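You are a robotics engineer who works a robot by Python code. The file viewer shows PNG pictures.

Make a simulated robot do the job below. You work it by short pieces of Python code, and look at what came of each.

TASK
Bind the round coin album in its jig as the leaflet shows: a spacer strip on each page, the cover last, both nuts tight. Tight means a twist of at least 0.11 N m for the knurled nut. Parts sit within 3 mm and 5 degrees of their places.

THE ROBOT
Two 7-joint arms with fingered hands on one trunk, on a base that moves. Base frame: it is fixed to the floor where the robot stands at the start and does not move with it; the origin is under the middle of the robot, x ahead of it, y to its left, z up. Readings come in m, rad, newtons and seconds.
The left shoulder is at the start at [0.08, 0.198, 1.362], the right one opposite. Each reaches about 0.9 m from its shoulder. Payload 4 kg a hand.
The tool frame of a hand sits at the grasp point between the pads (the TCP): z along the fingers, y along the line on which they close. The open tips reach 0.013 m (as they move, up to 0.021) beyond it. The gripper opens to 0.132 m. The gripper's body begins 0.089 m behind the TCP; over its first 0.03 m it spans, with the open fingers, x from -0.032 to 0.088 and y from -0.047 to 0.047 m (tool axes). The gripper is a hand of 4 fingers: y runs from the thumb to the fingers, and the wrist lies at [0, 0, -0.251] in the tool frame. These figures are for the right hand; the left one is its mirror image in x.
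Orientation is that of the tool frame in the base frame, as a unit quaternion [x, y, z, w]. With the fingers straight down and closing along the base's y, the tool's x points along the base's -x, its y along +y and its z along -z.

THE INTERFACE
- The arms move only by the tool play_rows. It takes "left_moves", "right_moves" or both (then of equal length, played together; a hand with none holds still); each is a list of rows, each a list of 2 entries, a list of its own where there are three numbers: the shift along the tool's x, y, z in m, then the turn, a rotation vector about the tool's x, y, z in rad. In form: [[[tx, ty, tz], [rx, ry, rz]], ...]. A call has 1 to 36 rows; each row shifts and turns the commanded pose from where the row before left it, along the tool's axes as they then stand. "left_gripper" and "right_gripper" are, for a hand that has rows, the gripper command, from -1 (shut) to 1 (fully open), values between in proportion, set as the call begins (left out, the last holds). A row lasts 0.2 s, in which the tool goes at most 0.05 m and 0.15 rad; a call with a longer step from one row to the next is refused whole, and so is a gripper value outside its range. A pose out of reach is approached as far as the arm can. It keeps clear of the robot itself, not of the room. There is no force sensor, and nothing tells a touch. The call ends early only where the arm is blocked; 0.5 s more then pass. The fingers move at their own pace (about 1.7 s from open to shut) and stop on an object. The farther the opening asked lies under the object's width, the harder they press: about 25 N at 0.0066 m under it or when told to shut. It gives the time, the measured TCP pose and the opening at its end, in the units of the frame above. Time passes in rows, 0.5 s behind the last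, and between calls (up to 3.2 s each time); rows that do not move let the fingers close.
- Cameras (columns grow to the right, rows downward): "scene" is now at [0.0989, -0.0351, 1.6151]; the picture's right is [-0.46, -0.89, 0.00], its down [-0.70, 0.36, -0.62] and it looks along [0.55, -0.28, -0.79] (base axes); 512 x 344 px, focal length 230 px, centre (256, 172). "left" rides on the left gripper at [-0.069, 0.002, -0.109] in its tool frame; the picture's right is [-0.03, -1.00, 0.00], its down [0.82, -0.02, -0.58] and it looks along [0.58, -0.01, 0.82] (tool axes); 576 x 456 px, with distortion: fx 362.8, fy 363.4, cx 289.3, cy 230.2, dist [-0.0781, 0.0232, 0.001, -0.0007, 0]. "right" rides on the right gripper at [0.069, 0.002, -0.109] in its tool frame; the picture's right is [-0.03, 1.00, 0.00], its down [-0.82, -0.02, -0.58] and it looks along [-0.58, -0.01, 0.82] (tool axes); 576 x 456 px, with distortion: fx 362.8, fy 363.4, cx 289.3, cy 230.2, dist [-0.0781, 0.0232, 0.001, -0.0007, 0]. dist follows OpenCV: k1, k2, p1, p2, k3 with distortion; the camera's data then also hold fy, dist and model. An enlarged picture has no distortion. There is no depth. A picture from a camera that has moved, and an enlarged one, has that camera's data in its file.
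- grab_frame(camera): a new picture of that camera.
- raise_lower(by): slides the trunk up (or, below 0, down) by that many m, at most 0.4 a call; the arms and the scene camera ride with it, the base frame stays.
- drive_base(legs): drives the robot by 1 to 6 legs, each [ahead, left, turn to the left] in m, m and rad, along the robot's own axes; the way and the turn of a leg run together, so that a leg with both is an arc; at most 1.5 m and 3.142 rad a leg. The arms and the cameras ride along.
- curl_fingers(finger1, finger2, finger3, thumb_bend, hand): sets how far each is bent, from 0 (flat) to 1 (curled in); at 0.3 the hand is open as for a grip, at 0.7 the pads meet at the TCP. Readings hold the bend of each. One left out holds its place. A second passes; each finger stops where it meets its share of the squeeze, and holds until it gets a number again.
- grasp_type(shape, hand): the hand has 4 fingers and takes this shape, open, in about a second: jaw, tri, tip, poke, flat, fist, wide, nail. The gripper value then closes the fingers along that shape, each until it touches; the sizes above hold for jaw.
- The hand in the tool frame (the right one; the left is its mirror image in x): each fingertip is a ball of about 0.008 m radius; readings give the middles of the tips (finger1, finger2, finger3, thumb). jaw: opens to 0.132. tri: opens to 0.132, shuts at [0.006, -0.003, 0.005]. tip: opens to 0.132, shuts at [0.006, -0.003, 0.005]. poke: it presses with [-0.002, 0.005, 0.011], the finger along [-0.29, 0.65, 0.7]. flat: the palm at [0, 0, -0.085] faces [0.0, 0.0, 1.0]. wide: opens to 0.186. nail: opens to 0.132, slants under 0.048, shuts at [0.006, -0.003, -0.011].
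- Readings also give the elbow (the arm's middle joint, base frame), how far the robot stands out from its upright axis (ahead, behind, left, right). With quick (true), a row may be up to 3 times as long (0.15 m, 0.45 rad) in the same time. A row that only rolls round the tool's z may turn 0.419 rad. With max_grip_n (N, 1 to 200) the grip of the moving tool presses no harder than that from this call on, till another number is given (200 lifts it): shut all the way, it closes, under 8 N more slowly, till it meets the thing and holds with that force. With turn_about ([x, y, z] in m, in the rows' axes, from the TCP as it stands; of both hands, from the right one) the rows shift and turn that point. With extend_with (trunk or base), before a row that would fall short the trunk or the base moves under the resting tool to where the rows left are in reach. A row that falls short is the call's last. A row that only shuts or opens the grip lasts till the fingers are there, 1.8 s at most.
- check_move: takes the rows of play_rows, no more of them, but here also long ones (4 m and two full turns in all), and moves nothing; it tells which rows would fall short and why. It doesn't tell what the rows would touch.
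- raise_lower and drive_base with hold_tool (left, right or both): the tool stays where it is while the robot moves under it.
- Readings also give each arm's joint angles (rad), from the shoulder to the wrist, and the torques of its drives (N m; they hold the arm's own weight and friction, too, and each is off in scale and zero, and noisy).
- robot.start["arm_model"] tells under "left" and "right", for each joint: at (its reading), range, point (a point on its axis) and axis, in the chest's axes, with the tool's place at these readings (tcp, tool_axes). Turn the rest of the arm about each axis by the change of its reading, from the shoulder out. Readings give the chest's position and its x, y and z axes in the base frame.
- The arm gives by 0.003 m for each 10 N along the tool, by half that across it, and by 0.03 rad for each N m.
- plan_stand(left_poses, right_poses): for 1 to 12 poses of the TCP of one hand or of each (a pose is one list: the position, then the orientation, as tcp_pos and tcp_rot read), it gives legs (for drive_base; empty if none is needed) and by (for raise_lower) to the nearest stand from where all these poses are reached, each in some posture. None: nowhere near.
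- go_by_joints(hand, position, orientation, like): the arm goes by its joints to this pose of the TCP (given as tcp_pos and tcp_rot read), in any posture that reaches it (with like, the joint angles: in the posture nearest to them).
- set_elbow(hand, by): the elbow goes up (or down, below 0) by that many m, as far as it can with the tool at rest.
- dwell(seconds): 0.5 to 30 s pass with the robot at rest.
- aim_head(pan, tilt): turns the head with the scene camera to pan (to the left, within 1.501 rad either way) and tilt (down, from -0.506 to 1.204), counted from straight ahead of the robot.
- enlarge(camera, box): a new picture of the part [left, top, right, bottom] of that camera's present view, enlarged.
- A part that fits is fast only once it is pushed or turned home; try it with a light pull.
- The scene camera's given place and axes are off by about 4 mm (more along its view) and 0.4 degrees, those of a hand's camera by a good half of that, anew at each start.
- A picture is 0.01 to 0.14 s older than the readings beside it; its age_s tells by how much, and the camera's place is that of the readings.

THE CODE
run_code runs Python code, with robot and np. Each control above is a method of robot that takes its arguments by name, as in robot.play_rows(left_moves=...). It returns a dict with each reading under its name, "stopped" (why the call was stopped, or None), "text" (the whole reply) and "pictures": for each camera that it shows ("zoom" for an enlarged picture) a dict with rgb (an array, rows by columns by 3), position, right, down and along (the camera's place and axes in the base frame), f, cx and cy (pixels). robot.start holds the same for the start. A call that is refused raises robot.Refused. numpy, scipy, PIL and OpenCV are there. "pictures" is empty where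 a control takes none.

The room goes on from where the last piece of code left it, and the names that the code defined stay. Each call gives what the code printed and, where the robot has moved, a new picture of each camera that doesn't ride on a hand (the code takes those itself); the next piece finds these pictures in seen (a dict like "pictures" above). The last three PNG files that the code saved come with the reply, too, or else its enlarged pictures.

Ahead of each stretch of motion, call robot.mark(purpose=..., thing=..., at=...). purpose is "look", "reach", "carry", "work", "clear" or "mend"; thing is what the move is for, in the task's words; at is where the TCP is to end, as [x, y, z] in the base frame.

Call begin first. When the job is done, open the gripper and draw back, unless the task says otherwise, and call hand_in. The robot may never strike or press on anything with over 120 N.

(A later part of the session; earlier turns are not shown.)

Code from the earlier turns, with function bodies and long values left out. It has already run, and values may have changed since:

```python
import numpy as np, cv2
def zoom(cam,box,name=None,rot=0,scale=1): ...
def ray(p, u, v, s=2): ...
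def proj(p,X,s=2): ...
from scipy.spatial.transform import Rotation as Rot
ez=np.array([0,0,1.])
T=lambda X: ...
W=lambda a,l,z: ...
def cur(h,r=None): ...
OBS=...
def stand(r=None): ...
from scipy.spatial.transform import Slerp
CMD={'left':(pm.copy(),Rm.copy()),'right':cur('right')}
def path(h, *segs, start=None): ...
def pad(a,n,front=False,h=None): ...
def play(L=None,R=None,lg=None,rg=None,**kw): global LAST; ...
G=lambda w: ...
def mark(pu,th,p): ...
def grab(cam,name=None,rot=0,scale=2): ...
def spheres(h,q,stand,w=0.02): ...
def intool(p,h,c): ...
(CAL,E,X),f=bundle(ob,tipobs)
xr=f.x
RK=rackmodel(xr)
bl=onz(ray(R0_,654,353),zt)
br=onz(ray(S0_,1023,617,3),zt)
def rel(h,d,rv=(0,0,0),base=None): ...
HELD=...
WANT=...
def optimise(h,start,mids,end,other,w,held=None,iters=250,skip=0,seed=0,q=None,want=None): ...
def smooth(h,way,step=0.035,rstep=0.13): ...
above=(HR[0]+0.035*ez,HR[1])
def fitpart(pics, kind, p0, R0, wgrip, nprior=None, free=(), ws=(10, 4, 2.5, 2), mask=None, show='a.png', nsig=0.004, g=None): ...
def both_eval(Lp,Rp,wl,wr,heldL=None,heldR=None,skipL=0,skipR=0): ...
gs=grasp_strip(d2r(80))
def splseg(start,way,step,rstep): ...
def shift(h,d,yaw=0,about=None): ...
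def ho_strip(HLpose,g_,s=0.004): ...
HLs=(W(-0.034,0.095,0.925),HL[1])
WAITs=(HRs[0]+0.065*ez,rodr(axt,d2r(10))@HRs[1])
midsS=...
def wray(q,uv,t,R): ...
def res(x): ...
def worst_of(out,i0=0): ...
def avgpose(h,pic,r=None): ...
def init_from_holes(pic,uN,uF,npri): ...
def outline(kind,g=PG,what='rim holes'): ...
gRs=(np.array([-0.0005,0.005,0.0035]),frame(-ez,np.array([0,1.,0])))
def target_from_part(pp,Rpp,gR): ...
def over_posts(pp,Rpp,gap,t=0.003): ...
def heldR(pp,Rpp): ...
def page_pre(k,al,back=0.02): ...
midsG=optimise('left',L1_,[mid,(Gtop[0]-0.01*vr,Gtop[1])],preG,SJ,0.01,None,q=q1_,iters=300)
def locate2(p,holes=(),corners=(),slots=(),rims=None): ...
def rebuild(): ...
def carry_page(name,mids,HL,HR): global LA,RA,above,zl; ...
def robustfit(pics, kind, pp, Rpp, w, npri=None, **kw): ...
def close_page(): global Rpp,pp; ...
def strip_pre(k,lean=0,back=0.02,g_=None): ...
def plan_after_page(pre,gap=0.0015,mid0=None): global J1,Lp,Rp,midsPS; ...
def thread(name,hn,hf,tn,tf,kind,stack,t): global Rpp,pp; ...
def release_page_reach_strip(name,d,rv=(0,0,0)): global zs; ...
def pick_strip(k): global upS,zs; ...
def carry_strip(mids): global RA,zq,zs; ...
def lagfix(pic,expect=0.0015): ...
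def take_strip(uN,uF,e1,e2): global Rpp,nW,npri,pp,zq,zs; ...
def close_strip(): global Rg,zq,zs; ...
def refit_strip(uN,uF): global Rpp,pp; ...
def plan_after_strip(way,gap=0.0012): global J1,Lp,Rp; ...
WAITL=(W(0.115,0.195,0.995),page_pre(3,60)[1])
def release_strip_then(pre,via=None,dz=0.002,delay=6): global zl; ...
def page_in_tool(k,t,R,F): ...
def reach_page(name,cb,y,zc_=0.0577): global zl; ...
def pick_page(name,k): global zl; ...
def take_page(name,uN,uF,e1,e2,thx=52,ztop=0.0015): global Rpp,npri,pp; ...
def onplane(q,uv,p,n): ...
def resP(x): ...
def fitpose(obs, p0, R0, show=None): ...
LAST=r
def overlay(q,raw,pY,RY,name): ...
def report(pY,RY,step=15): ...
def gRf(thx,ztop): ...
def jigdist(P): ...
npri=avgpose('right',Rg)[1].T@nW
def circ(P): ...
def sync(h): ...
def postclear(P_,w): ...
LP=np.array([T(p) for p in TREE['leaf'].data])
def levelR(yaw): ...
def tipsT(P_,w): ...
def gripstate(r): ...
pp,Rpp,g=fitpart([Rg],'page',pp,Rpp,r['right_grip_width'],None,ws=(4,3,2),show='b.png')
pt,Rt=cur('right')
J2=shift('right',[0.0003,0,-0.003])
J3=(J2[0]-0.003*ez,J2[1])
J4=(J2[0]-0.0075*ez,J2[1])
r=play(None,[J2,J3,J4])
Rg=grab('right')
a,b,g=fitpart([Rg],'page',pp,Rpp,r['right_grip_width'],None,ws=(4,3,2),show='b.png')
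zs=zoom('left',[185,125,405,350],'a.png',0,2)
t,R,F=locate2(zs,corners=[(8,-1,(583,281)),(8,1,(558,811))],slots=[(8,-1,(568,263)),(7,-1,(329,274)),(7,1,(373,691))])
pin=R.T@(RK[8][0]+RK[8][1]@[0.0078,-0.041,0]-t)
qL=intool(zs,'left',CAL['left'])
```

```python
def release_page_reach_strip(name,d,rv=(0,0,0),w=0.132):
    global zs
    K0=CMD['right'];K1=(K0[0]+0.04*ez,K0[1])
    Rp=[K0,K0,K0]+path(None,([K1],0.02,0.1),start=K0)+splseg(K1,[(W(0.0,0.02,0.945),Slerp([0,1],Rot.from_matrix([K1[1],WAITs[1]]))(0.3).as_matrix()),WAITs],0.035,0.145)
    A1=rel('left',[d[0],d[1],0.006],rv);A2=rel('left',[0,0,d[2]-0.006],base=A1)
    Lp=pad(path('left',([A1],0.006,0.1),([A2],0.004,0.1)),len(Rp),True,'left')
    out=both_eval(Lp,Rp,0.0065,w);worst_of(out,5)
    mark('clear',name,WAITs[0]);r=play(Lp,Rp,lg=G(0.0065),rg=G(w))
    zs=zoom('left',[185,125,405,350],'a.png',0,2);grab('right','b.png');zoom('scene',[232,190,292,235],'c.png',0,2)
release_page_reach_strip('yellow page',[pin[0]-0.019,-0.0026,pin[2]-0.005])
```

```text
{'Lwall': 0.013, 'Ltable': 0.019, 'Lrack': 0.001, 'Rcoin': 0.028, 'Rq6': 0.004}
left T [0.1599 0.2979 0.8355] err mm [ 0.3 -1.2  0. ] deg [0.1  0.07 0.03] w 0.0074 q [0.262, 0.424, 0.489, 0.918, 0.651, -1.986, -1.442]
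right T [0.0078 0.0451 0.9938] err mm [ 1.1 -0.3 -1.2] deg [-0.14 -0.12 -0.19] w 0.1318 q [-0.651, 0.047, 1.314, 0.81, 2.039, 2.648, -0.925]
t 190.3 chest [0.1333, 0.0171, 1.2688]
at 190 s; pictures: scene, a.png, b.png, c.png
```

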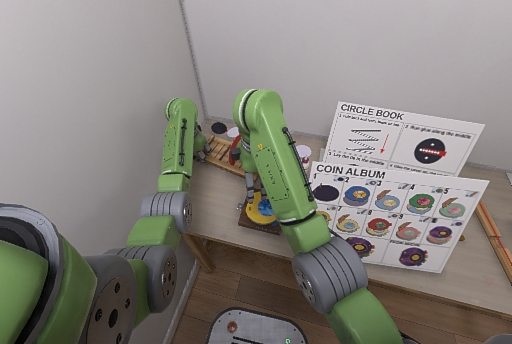

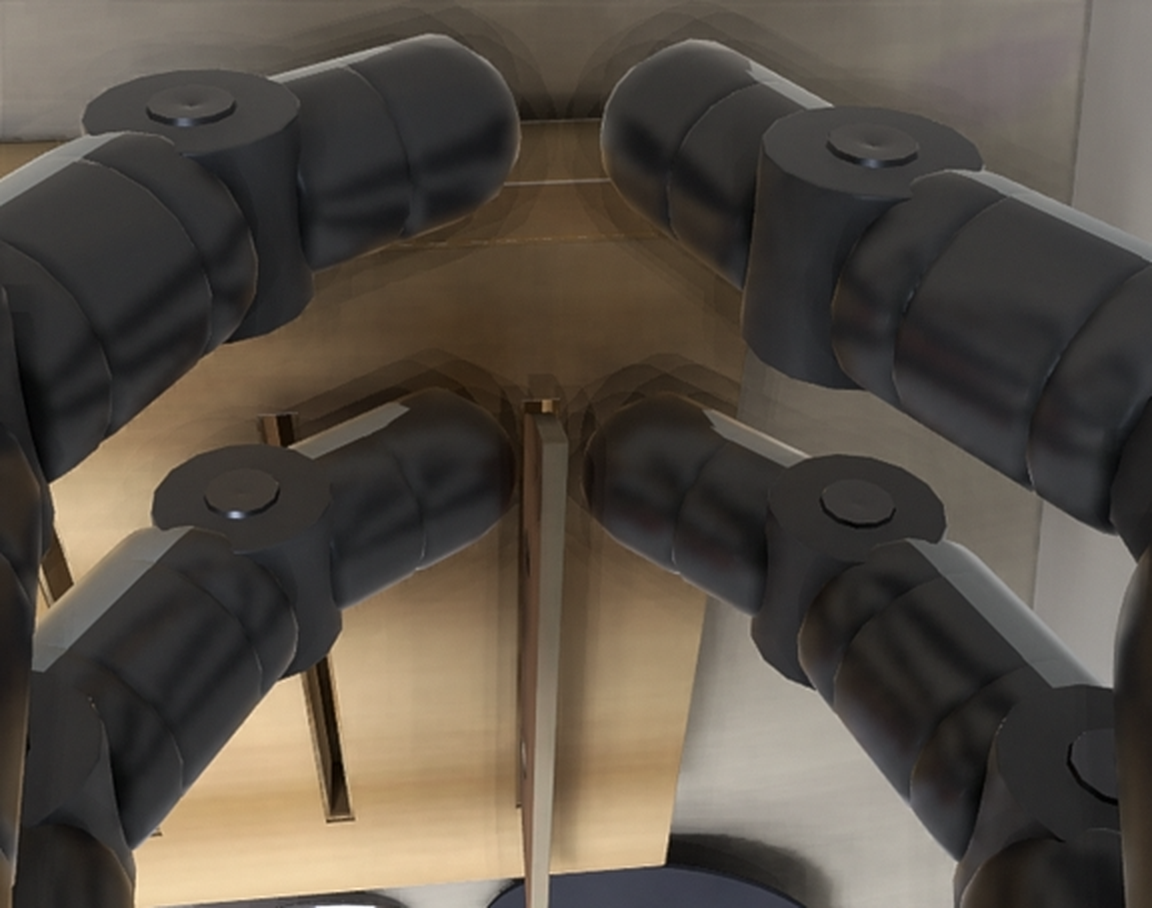

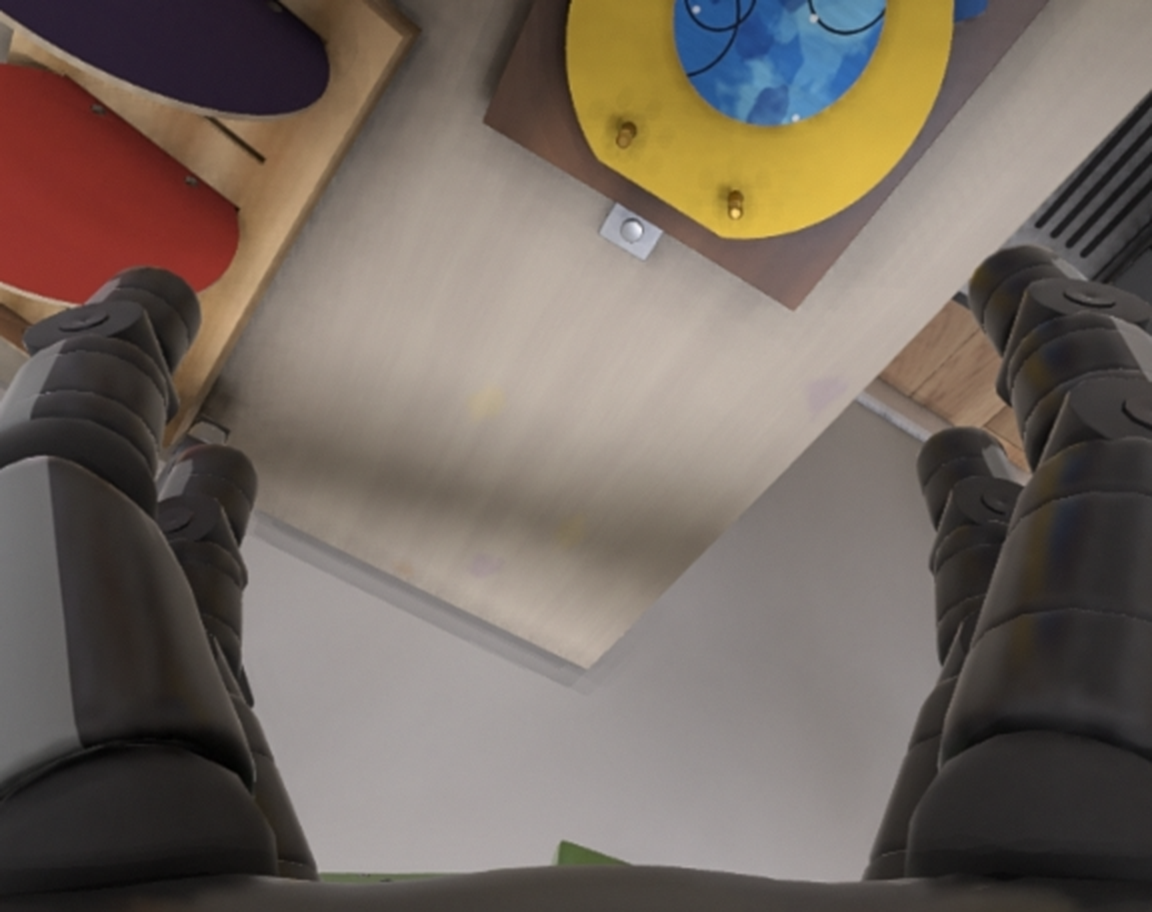

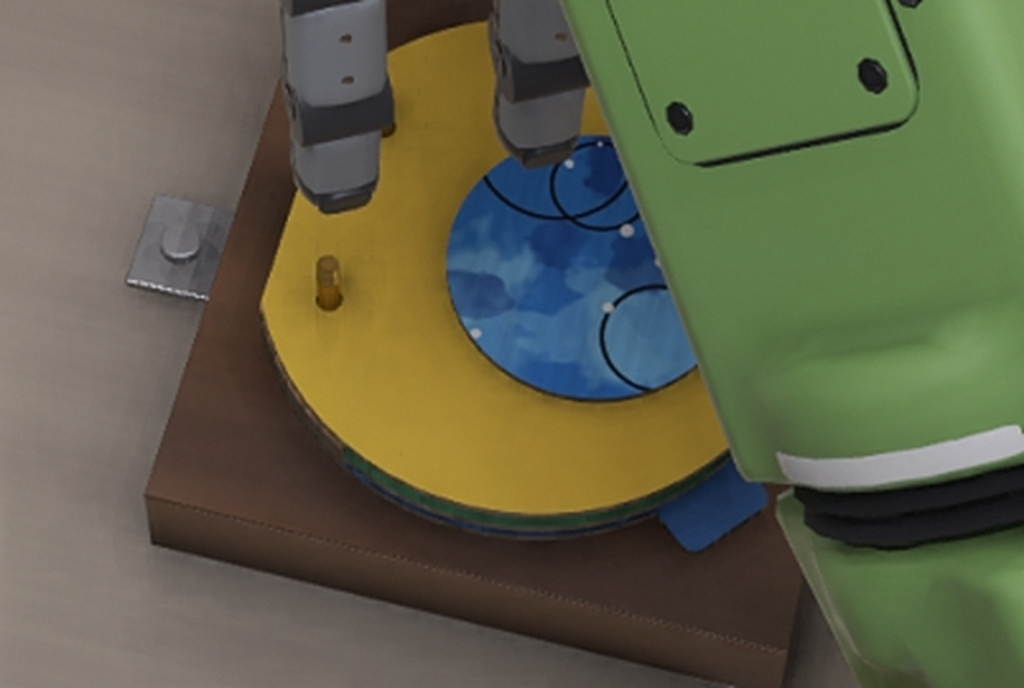

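```python
pick_strip(8)
SW=spheres('right',LAST['right_joint angles'],stand(),0.05)
mS=optimise('left',CMD['left'],list(midsS),HLs,SW,0.002,HELD['strip'],iters=300,want=dict(WANT,hpages=0.02,pages=0.02,arms=0.022))
Lp=smooth('left',mS+[HLs],0.032,0.125);print(len(Lp),worst_of(both_eval(Lp,[CMD['right']]*len(Lp),0.002,0.04,HELD['strip'],None)))
```

```text
left T [0.1604 0.2977 0.8352] err mm [ 0.6 -1.6 -0.3] deg [0.1  0.07 0.03] w 0.0013 q [0.262, 0.424, 0.487, 0.916, 0.649, -1.984, -1.442]
t 191.2 chest [0.1334, 0.017, 1.2688]
[[-0.018, 0.0054, 0.0028], [0.0181, 0.0071, 0.0043], [0.0182, -0.0057, 0.0042], [-0.0173, -0.005, 0.0042]]
left T [0.1605 0.2974 0.8701] err mm [ 0.7 -1.9 -0.4] deg [-0.04 -0.01  0.02] w 0.0012 q [0.26, 0.421, 0.564, 0.92, 0.712, -2.098, -1.379]
t 192.5 chest [0.1333, 0.017, 1.2688]
299 cost 0.0951 rows 13.4 {'leaf': -0.044, 'wall': 0.035, 'hleaf': 0.017, 'arms': 0.029, 'col': 0.018}
{'Lleaf': -0.047, 'Lwall': 0.031, 'Lhleaf': 0.017, 'Larms': 0.029, 'Lcol': 0.018, 'Rleaf': -0.007, 'Rq6': 0.032}
16 -0.046661530045247396
at 192 s; pictures: scene, a.png
```

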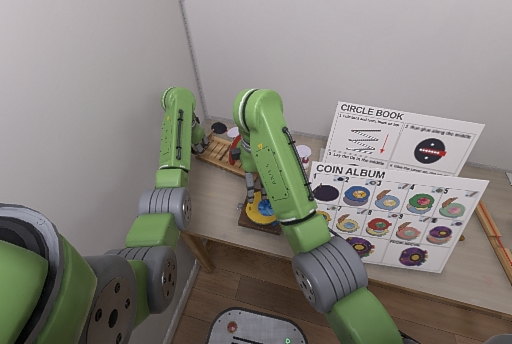

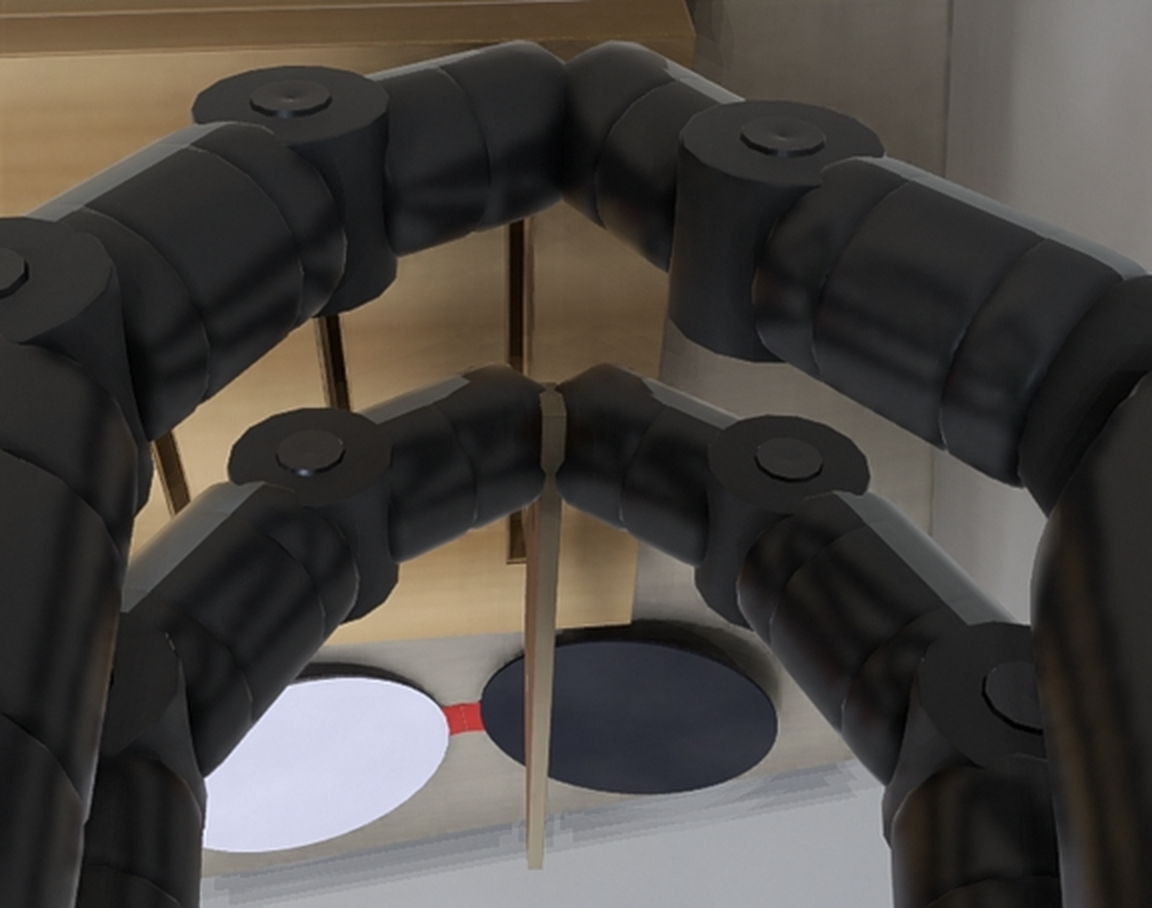

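```python
import types,dis
used={}
def gl(co):
    s={i.argval for i in dis.get_instructions(co) if i.opname=='LOAD_GLOBAL'}
    for k in co.co_consts:
        if isinstance(k,types.CodeType):s|=gl(k)
    return s
for k,v in list(globals().items()):
    if isinstance(v,types.FunctionType) and v.__code__.co_filename.startswith('code'):
        for n_ in gl(v.__code__):
            if n_ in globals() and not callable(globals()[n_]) and not isinstance(globals()[n_],types.ModuleType):used.setdefault(n_,[]).append(k)
print({k:v[:4] for k,v in used.items()})
```

```text
{'robot': ['zoom', 'sim', 'play', 'mark'], 'ez': ['f', 'Rz', 'W', 'rackR'], 'vl': ['T', 'W', 'pageR_jig', '_rb'], 'C0': ['T', 'W'], 'va': ['T', 'W', 'pageR_jig', 'parkR'], 'AM': ['fk', 'ik', 'margins', 'evalpath'], 'RK': ['slot', 'pagepts', 'rebuild', 'locate_rack'], 'vr': ['rackR', 'pageR_rack', 'pol', 'rimfit'], 'nr': ['pageR_rack', 'rimfit', 'rebuild'], 'LAST': ['cur', 'stand', 'sim', 'optimise'], 'TREE': ['clear', 'rebuild', 'evalpath', '_rb2'], 'ST': ['wfk'], 'CMD': ['path', 'torows', 'pad', 'play'], 'ob': ['add'], 'NOM': ['intool', 'toolfrom'], 'cams': ['bundle'], 'CAL': ['FX', 'locate_rack', 'plane_from_edge', 'fitpart'], 'xr': ['res', 'locate_rack', 'locate2', 'page_in_tool'], 'c7': ['res'], 'q': ['res'], 'seen_': ['res'], 'R0_': ['res'], 'SL': ['res'], 'R7_': ['res'], 't0': ['res'], 'OBS': ['rebuild', '_rb', '_rb2'], 'STRIPS': ['rebuild', 'pick_strip'], 'WANT': ['optimise', 'plan_after_page'], 'PG': ['fitpart'], 'bl': ['_rb'], 'br': ['_rb'], 'tl': ['_rb'], 'INRACK': ['_rb', 'pick_page'], 'ZJ': ['_rb', 'thread', 'jigdist'], 'zt': ['_rb'], 'POST': ['_rb', 'over_posts'], 'BIAS': ['over_posts'], 'spts': ['heldR'], 'HELD': ['carry_page', 'plan_after_page', 'carry_strip'], 'above': ['carry_page'], 'RA': ['take_page',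 'take_strip'], 'zl': ['take_page'], 'pp': ['take_page', 'close_page', 'plan_after_page', 'thread'], 'npri': ['take_page', 'close_page', 'take_strip', 'refit_strip'], 'Rpp': ['take_page', 'close_page', 'plan_after_page', 'thread'], 'gs': ['strip_pre'], 'J1': ['plan_after_page', 'plan_after_strip'], 'midsPS': ['plan_after_page'], 'Rp': ['plan_after_page', 'plan_after_strip'], 'Lp': ['plan_after_page', 'plan_after_strip'], 'zh': ['thread'], 'WAITs': ['release_page_reach_strip'], 'upS': ['pick_strip'], 'HLs': ['carry_strip'], 'zs': ['take_strip'], 'nW': ['take_strip'], 'zq': ['take_strip', 'refit_strip'], 'gRs': ['take_strip'], 'Rg': ['refit_strip'], 'WAITp': ['release_strip_then'], 'flatS': ['resP'], 'zS': ['resP'], 'qR': ['resP'], 'edgeR': ['resP'], 'rimS': ['resP'], 'holeS': ['resP'], 'X': ['postclear'], 'Rl': ['levelR']}
at 192 s; pictures: none, as the robot has not moved
```

```python
LW=np.array([W(*p) for p in LP]);e1_=(br-bl)/np.linalg.norm(br-bl)
top_=LW[LW[:,2]>LW[:,2].max()-0.004];tl=top_[np.argmin(top_@e1_)];print(bl,br,tl,T(tl))
rebuild();print(len(LW),len(OBS['leaf']),np.abs(LW-OBS['leaf']).max() if len(LW)==len(OBS['leaf']) else None)
mS=optimise('left',CMD['left'],list(midsS),HLs,SW,0.002,HELD['strip'],iters=300,want=dict(WANT,hpages=0.02,pages=0.02,arms=0.022))
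Lp=smooth('left',mS+[HLs],0.032,0.125);print(len(Lp),worst_of(both_eval(Lp,[CMD['right']]*len(Lp),0.002,0.04,HELD['strip'],None)))
print(gRs,gs,above)
```

```text
[ 0.4486 -0.1428  0.8   ] [ 0.3555 -0.5564  0.8   ] [ 0.5983 -0.1767  1.0595] [ 0.0414 -0.1115  1.0595]
2014 2014 1.1102230246251565e-16
299 cost 0.0075 rows 12.4 {'wall': 0.036, 'hpages': 0.048, 'hrack': 0.05, 'arms': 0.022, 'col': 0.019}
{'Lwall': 0.033, 'Larms': 0.023, 'Lcol': 0.018, 'Rq6': 0.032}
15 0.018
(array([-0.0005,  0.005 ,  0.0035]), array([[ 0.,  1., -0.],
       [ 1.,  0., -0.],
       [ 0.,  0., -1.]])) (array([ 0.0096, -0.0596,  0.    ]), array([[ 0.1736,  0.    , -0.9848],
       [ 0.9848,  0.    ,  0.1736],
       [ 0.    , -1.    ,  0.    ]])) (array([0.6502, 0.0397, 0.967 ]), array([[ 0.9877, -0.1564,  0.    ],
       [-0.1564, -0.9877,  0.    ],
       [ 0.    ,  0.    , -1.    ]]))
at 192 s; pictures: none, as the robot has not moved
```

```python
print(carry_strip(mS))
```

```text
{'Lwall': 0.033, 'Larms': 0.023, 'Lcol': 0.018, 'Rq6': 0.032}
left T [-0.0311  0.0947  0.9233] err mm [ 2.6 -1.3 -1.7] deg [ 0.06  0.06 -0.03] w 0.0013 q [-0.777, -0.593, 0.129, 2.025, -1.222, -1.269, -1.21]
right T [0.007  0.0445 0.9952] err mm [ 0.2 -0.6  0.2] deg [-0.34  0.01  0.05] w 0.0407 q [-0.648, 0.056, 1.307, 0.805, 2.044, 2.644, -0.929]
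t 196.6 chest [0.1314, 0.0168, 1.2674]
True
at 197 s; pictures: scene, a.png, b.png
```

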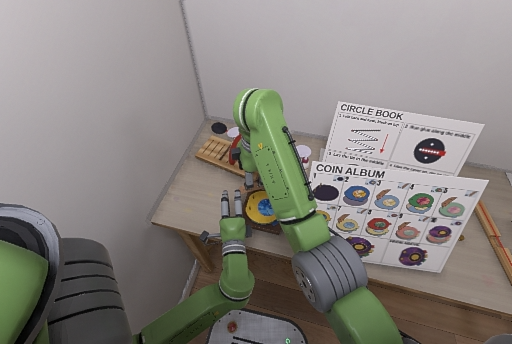

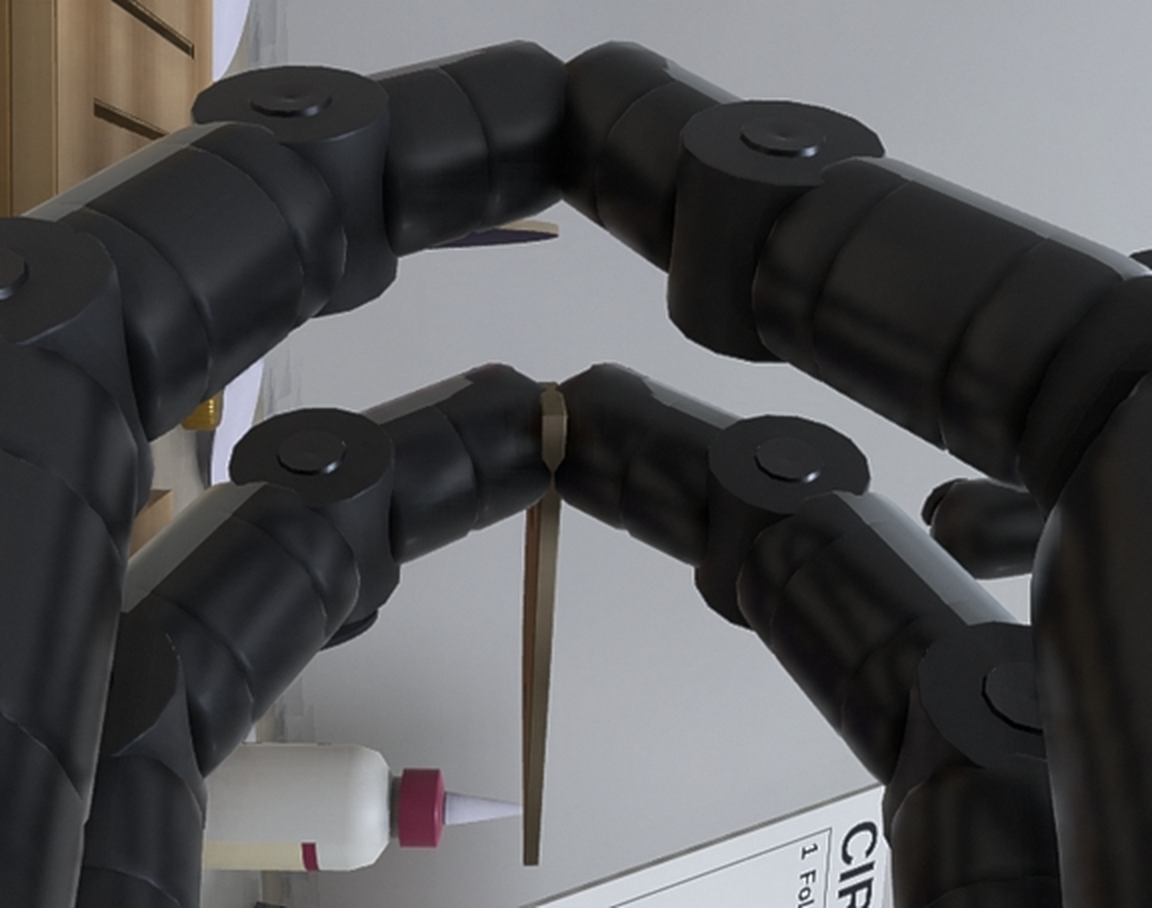

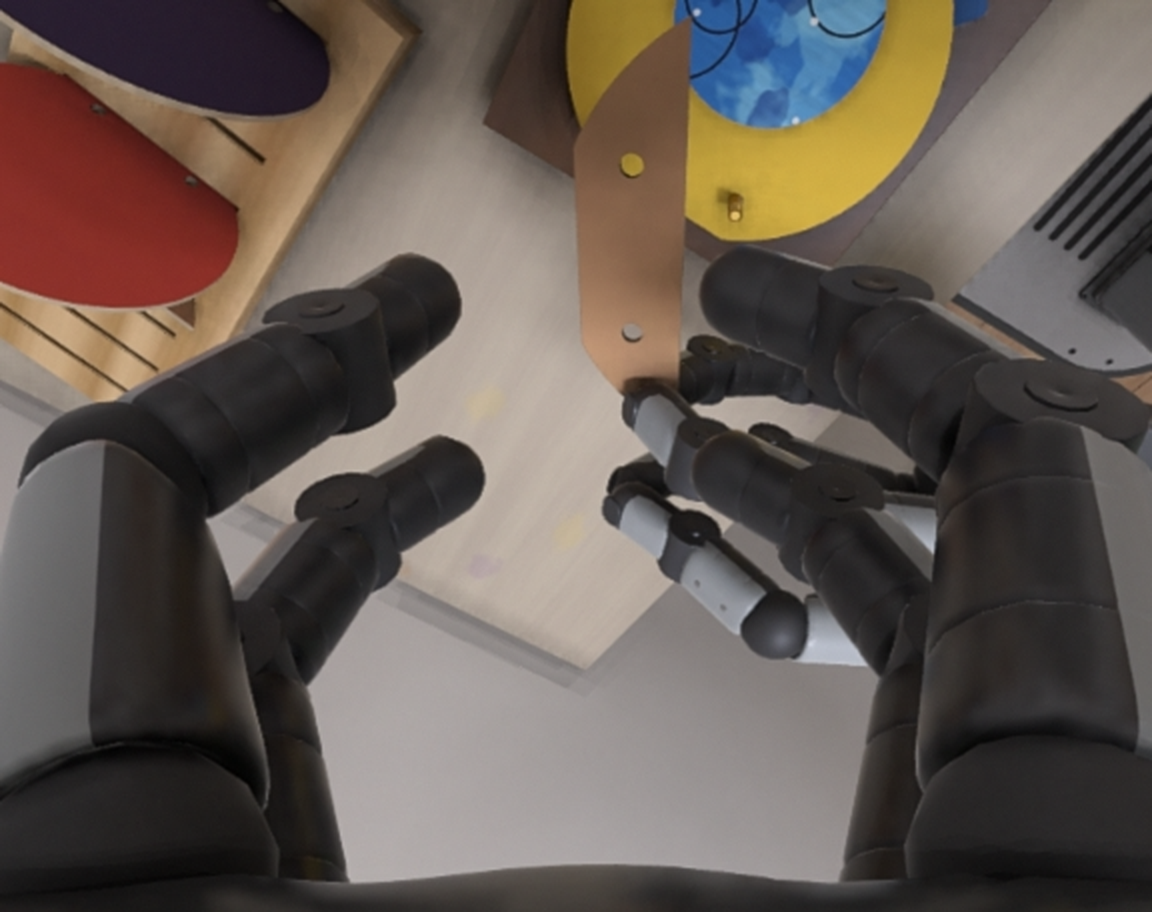

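```python
print(take_strip((631,333),(631,165),(555,413),(531,864)))
```

```text
fit n [103, 100] med res 0.78 inliers 0.84 {}
[0.0022 0.0129 0.0706] ball [ 0.0049 -0.044   0.0007]
right T [0.0062 0.0446 0.9242] err mm [-0.4  0.4 -1.1] deg [-0.21  0.34  0.21] w 0.0407 q [-0.644, 0.15, 1.105, 0.74, 2.11, 2.573, -0.89]
t 198.2 chest [0.1317, 0.0169, 1.2674]
fit n [103, 95] med res 0.57 inliers 0.87 {}
[-0.001  -0.0001  0.0024] [ 0.0018  0.0038 -1.    ]
right T [0.0061 0.0445 0.924 ] err mm [-0.6  0.4 -1.3] deg [-0.35  0.17  0.2 ] w 0.0233 q [-0.644, 0.15, 1.103, 0.74, 2.11, 2.573, -0.888]
t 199.5 chest [0.1315, 0.0169, 1.2674]
[[0.0179, 0.0176, 0.0053], [-0.0181, 0.0186, 0.0046], [-0.0186, -0.0189, 0.0046], [0.0183, -0.0169, 0.0043]]
True
at 199 s; pictures: scene, b.png, a.png
```

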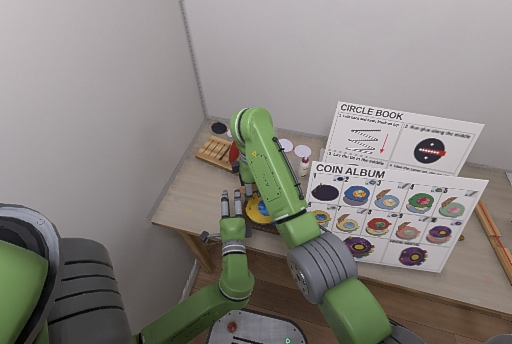

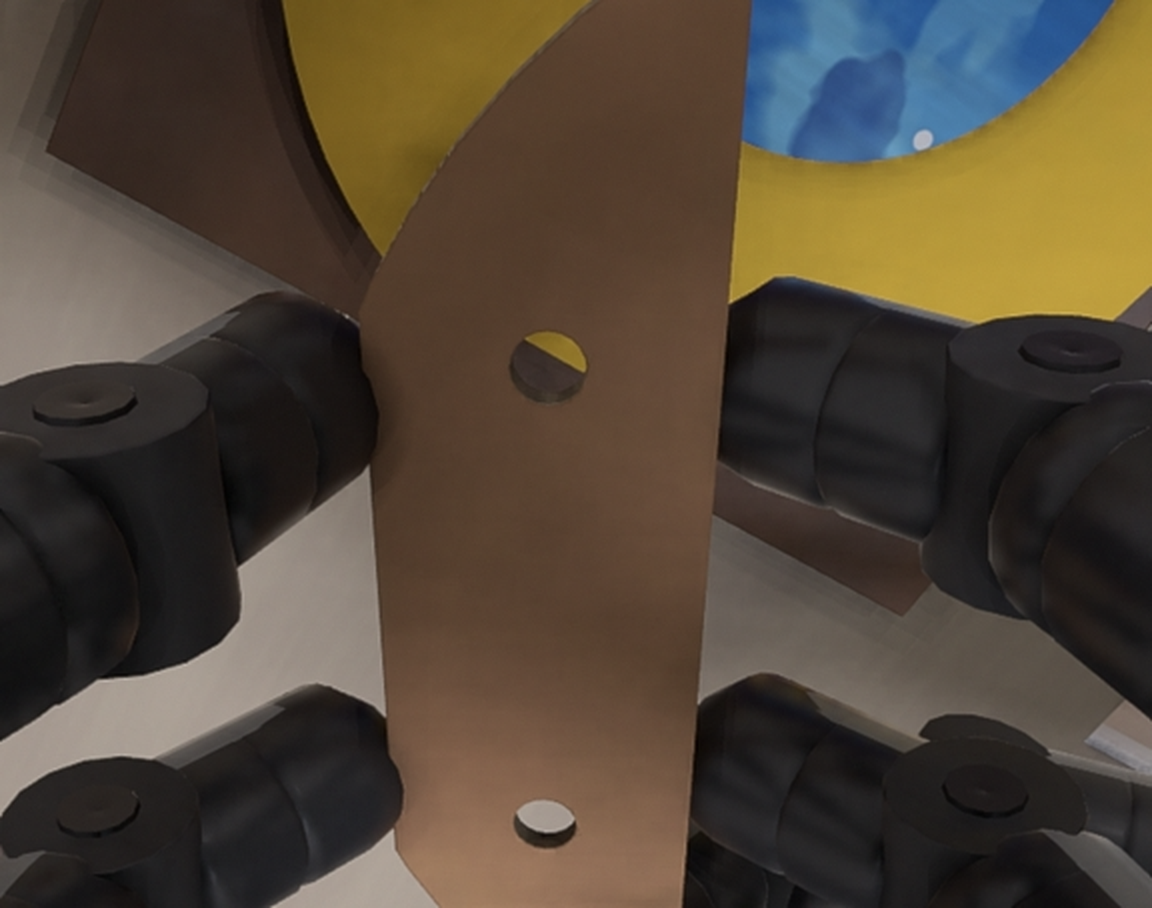

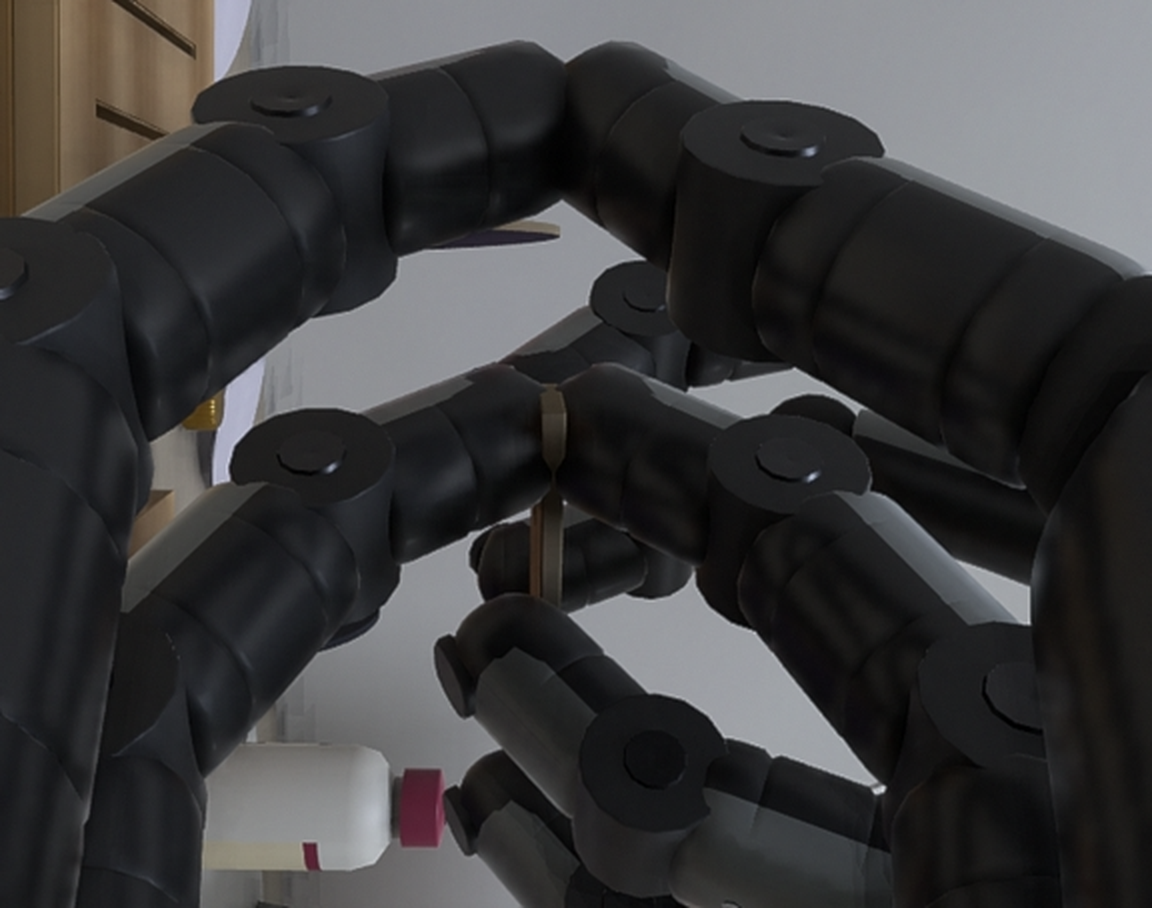

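```python
refit_strip((545,824),(549,368))
for f in LAST['right_fingertips']:print(np.round(Rpp.T@(np.array(f)-pp),4))
plan_after_strip([midsG[0],WAITL],gap=0.002)
```

```text
fit n [82, 73] med res 0.78 inliers 0.81 {}
[-0.0001  0.0005  0.001 ] [-0.0158  0.0045 -0.9999]
[ 0.0167  0.0183 -0.0045]
[ 0.0185 -0.0177 -0.0033]
[-0.019  -0.019  -0.0034]
[-0.0178  0.0179 -0.0037]
{'Larms': 0.025, 'Lcol': 0.026, 'Rjig': 0.01, 'Rhjig': 0.002}
[ 0.2411  0.0067  0.9235  1.3992  1.2086 -2.3872 -0.9858] {'leaf': 0.268, 'wall': 0.075, 'table': 0.173, 'jig': 0.188, 'coin': 0.222, 'bottle': 0.273, 'pages': 0.082, 'rack': 0.14, 'arms': 0.081, 'col': 0.051, 'sing': np.float64(0.191), 'q6': np.float64(0.071)}
22 every row is in reach
at 199 s; pictures: scene
```

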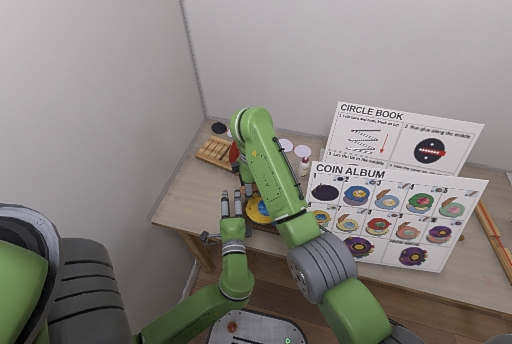

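```python
zs2=zoom('left',[250,225,330,325],'a.png',0,2)
qL=intool(zs2,'left',CAL['left']);tL,RL=avgpose('left',zs2);tR,RR=avgpose('right',Rg)
im=cv2.imread('a.png')
for f in LAST['right_fingertips']:
    c_=RL.T@(tR+RR@np.array(f)-tL);u=proj(qL,c_,2)[0];dist=np.linalg.norm(c_-qL['position']);print(np.round(c_,4),u,'px/mm',2*qL['f']/dist/1e3)
    cv2.circle(im,(int(u[0]),int(u[1])),int(2*qL['f']*0.008/dist),(0,0,255),1)
for u in proj(qL,(tR+(pp+outline('strip')[0]@Rpp.T)@RR.T-tL)@RL,2):cv2.circle(im,(int(u[0]),int(u[1])),2,(0,255,0),-1)
cv2.imwrite('b.png',im)
```

```text
[0.0809 0.0057 0.0044] [ 432.3877 1070.2609] px/mm 17.331398343732996
[ 0.0458  0.0047 -0.0035] [450.1341 734.0249] px/mm 20.850631712741453
[0.038  0.0036 0.0331] [490.9758 135.1044] px/mm 18.271278558374984
[0.0746 0.0037 0.0383] [483.2957 555.8607] px/mm 15.833432970101567
at 199 s; pictures: a.png, b.png
```

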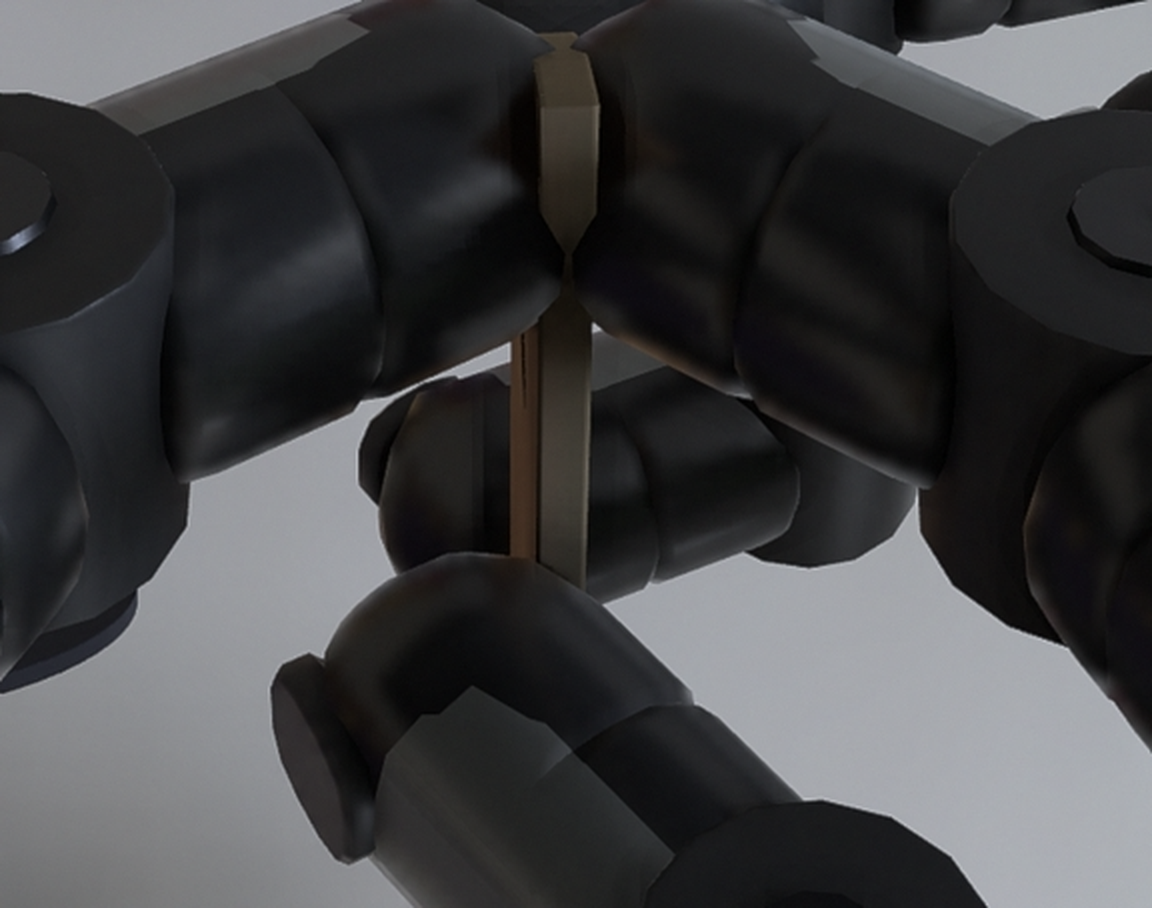

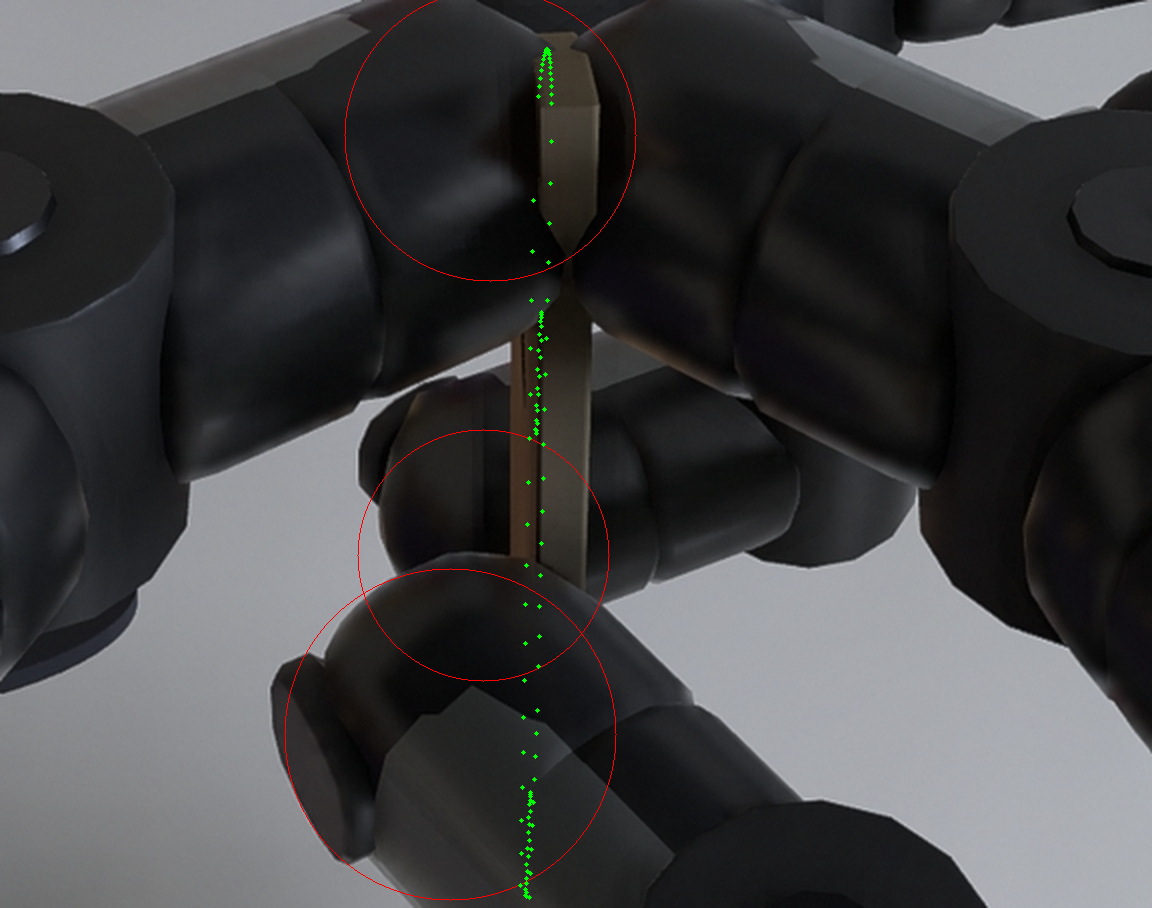

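```python
s0=CMD['right'];B2=rel('right',[0,0,-0.0026])
mark('mend','spacer strip',B2[0])
r=play(None,[B2,B2],rg=G(0.031))
Rg=grab('right');zq=zoom('right',[230,60,370,270]);mk=lambda P:P[:,1]>-0.028
pp,Rpp,g=robustfit([Rg,zq],'strip',pp+[0,0,0.003],Rpp,0.031,npri,mask=mk);print(pp,Rpp[:,2],r['right_fingertips'])
if abs(pp[2]-0.004)<0.0012:
    r=play(None,[CMD['right']],rg=-1,max_grip_n=4);print(r['right_fingertips'])
    Rg=grab('right');zq=zoom('right',[230,60,370,270],'b.png',0,2)
    pp,Rpp,g=fitpart([Rg,zq],'strip',pp,Rpp,r['right_grip_width'],npri,ws=(4,2.5,2),mask=mk,show=None);print(pp,Rpp[:,2])
zs2=zoom('left',[250,225,330,325],'a.png',0,2)
```

```text
right T [0.0067 0.0453 0.9276] err mm [ 0.4  1.  -0.3] deg [-0.35  0.17  0.2 ] w 0.0288 q [-0.646, 0.152, 1.112, 0.733, 2.105, 2.581, -0.895]
t 200.4 chest [0.1316, 0.0169, 1.2674]
fit n [96, 86] med res 0.94 inliers 0.76 {}
[0.0002 0.0008 0.0023] [-0.0613 -0.1347 -0.989 ] [[0.0176, 0.0224, 0.0055], [-0.0186, 0.0222, 0.0054], [-0.0178, -0.0225, 0.0047], [0.0178, -0.0207, 0.0049]]
at 200 s; pictures: scene, b.png, a.png
```

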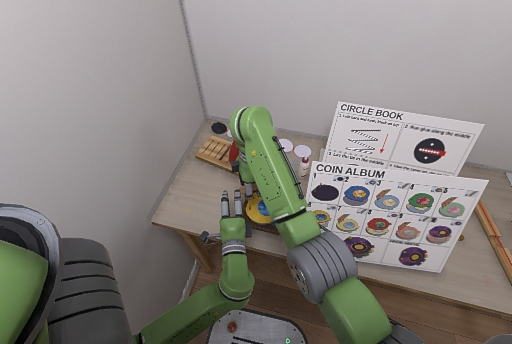

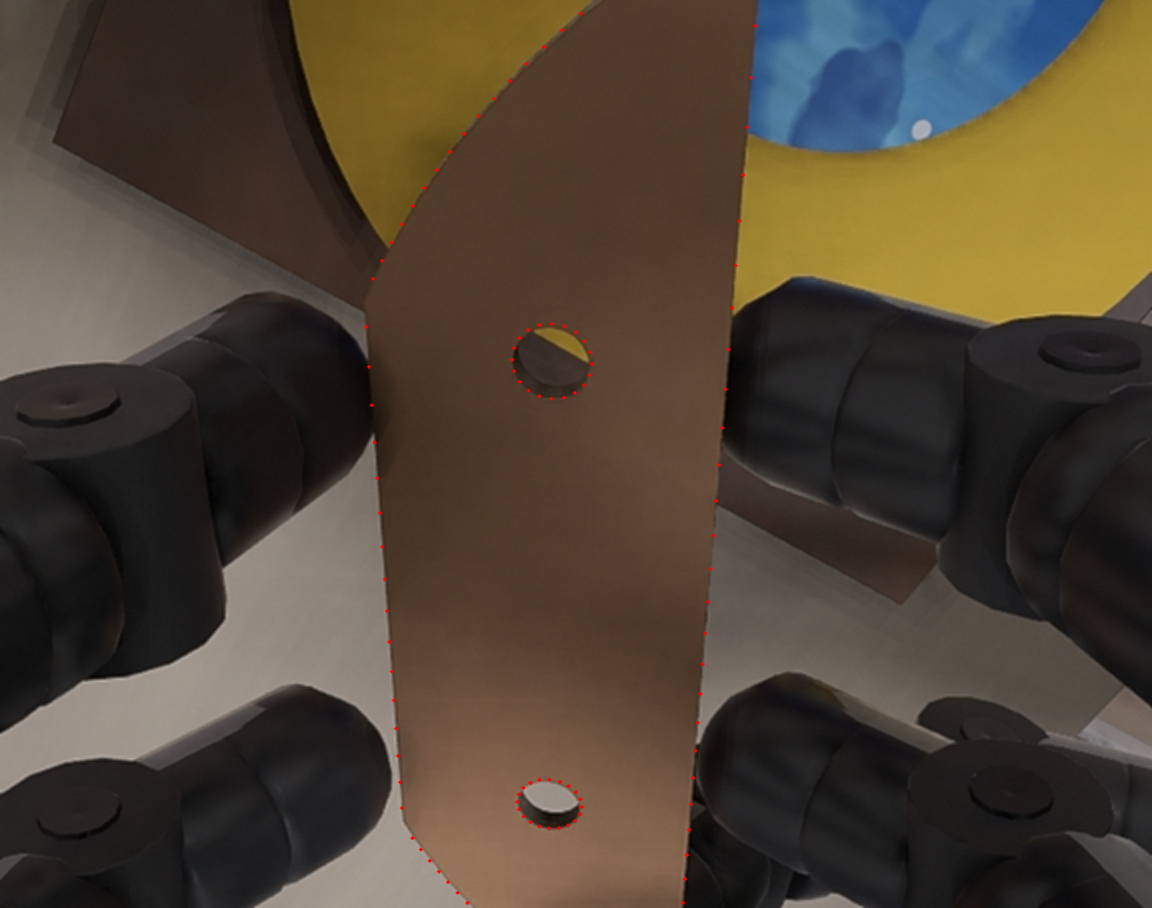

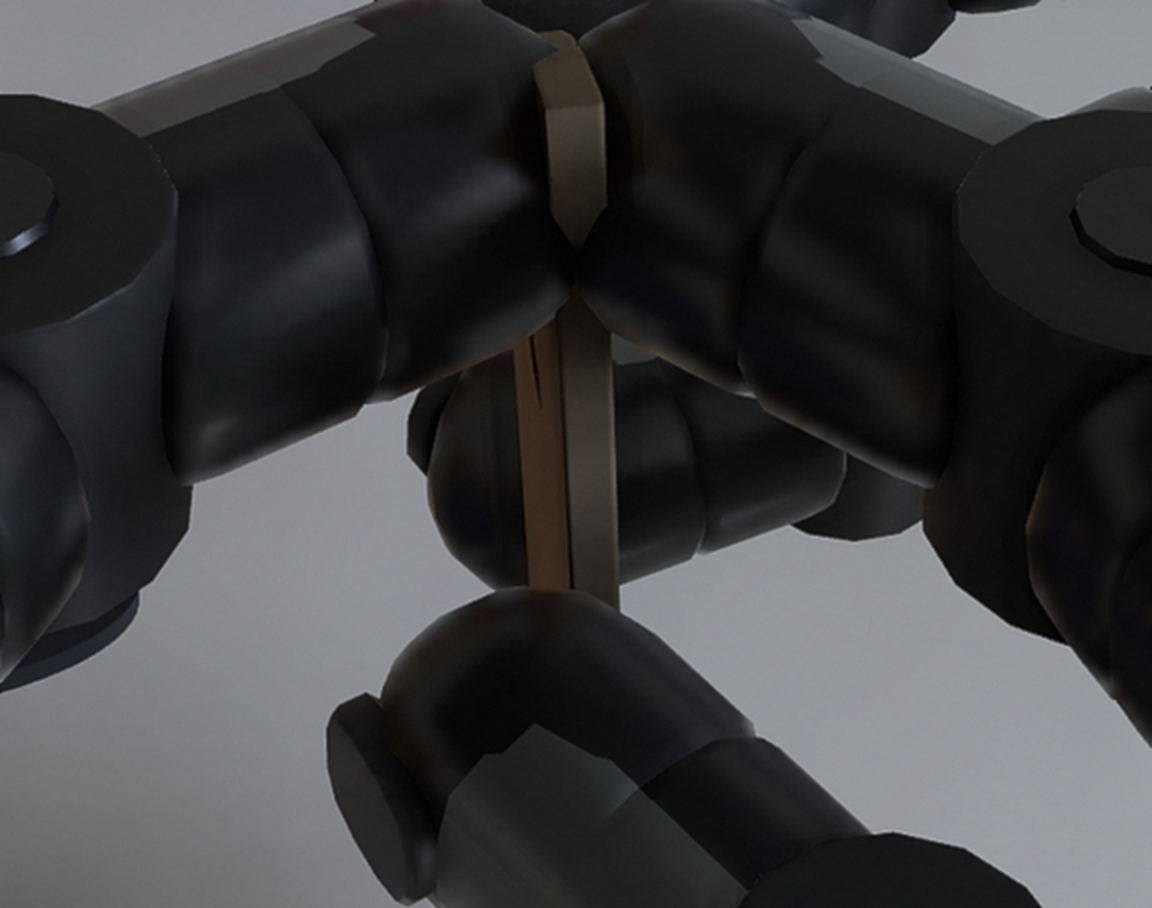

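```python
r=play(None,[CMD['right']],rg=G(0.036))
Rg=grab('right');zq=zoom('right',[230,60,370,270])
pp,Rpp,g=robustfit([Rg,zq],'strip',pp+[0,0,0.001],Rpp,0.036,None,mask=mk);print(pp,Rpp[:,2],r['right_fingertips'])
zs=zoom('left',[185,125,405,370],'a.png',0,2)
```

```text
right T [0.0067 0.0452 0.9276] err mm [ 0.3  0.9 -0.3] deg [-0.35  0.17  0.2 ] w 0.0364 q [-0.646, 0.152, 1.112, 0.733, 2.105, 2.581, -0.895]
t 201.1 chest [0.1315, 0.0169, 1.2674]
fit n [104, 97] med res 0.8 inliers 0.82 {}
[-0.     -0.0001  0.0028] [-0.051  -0.1346 -0.9896] [[0.0183, 0.0252, 0.0056], [-0.018, 0.0248, 0.0056], [-0.0182, -0.0253, 0.0052], [0.0186, -0.025, 0.0049]]
at 201 s; pictures: scene, b.png, a.png
```

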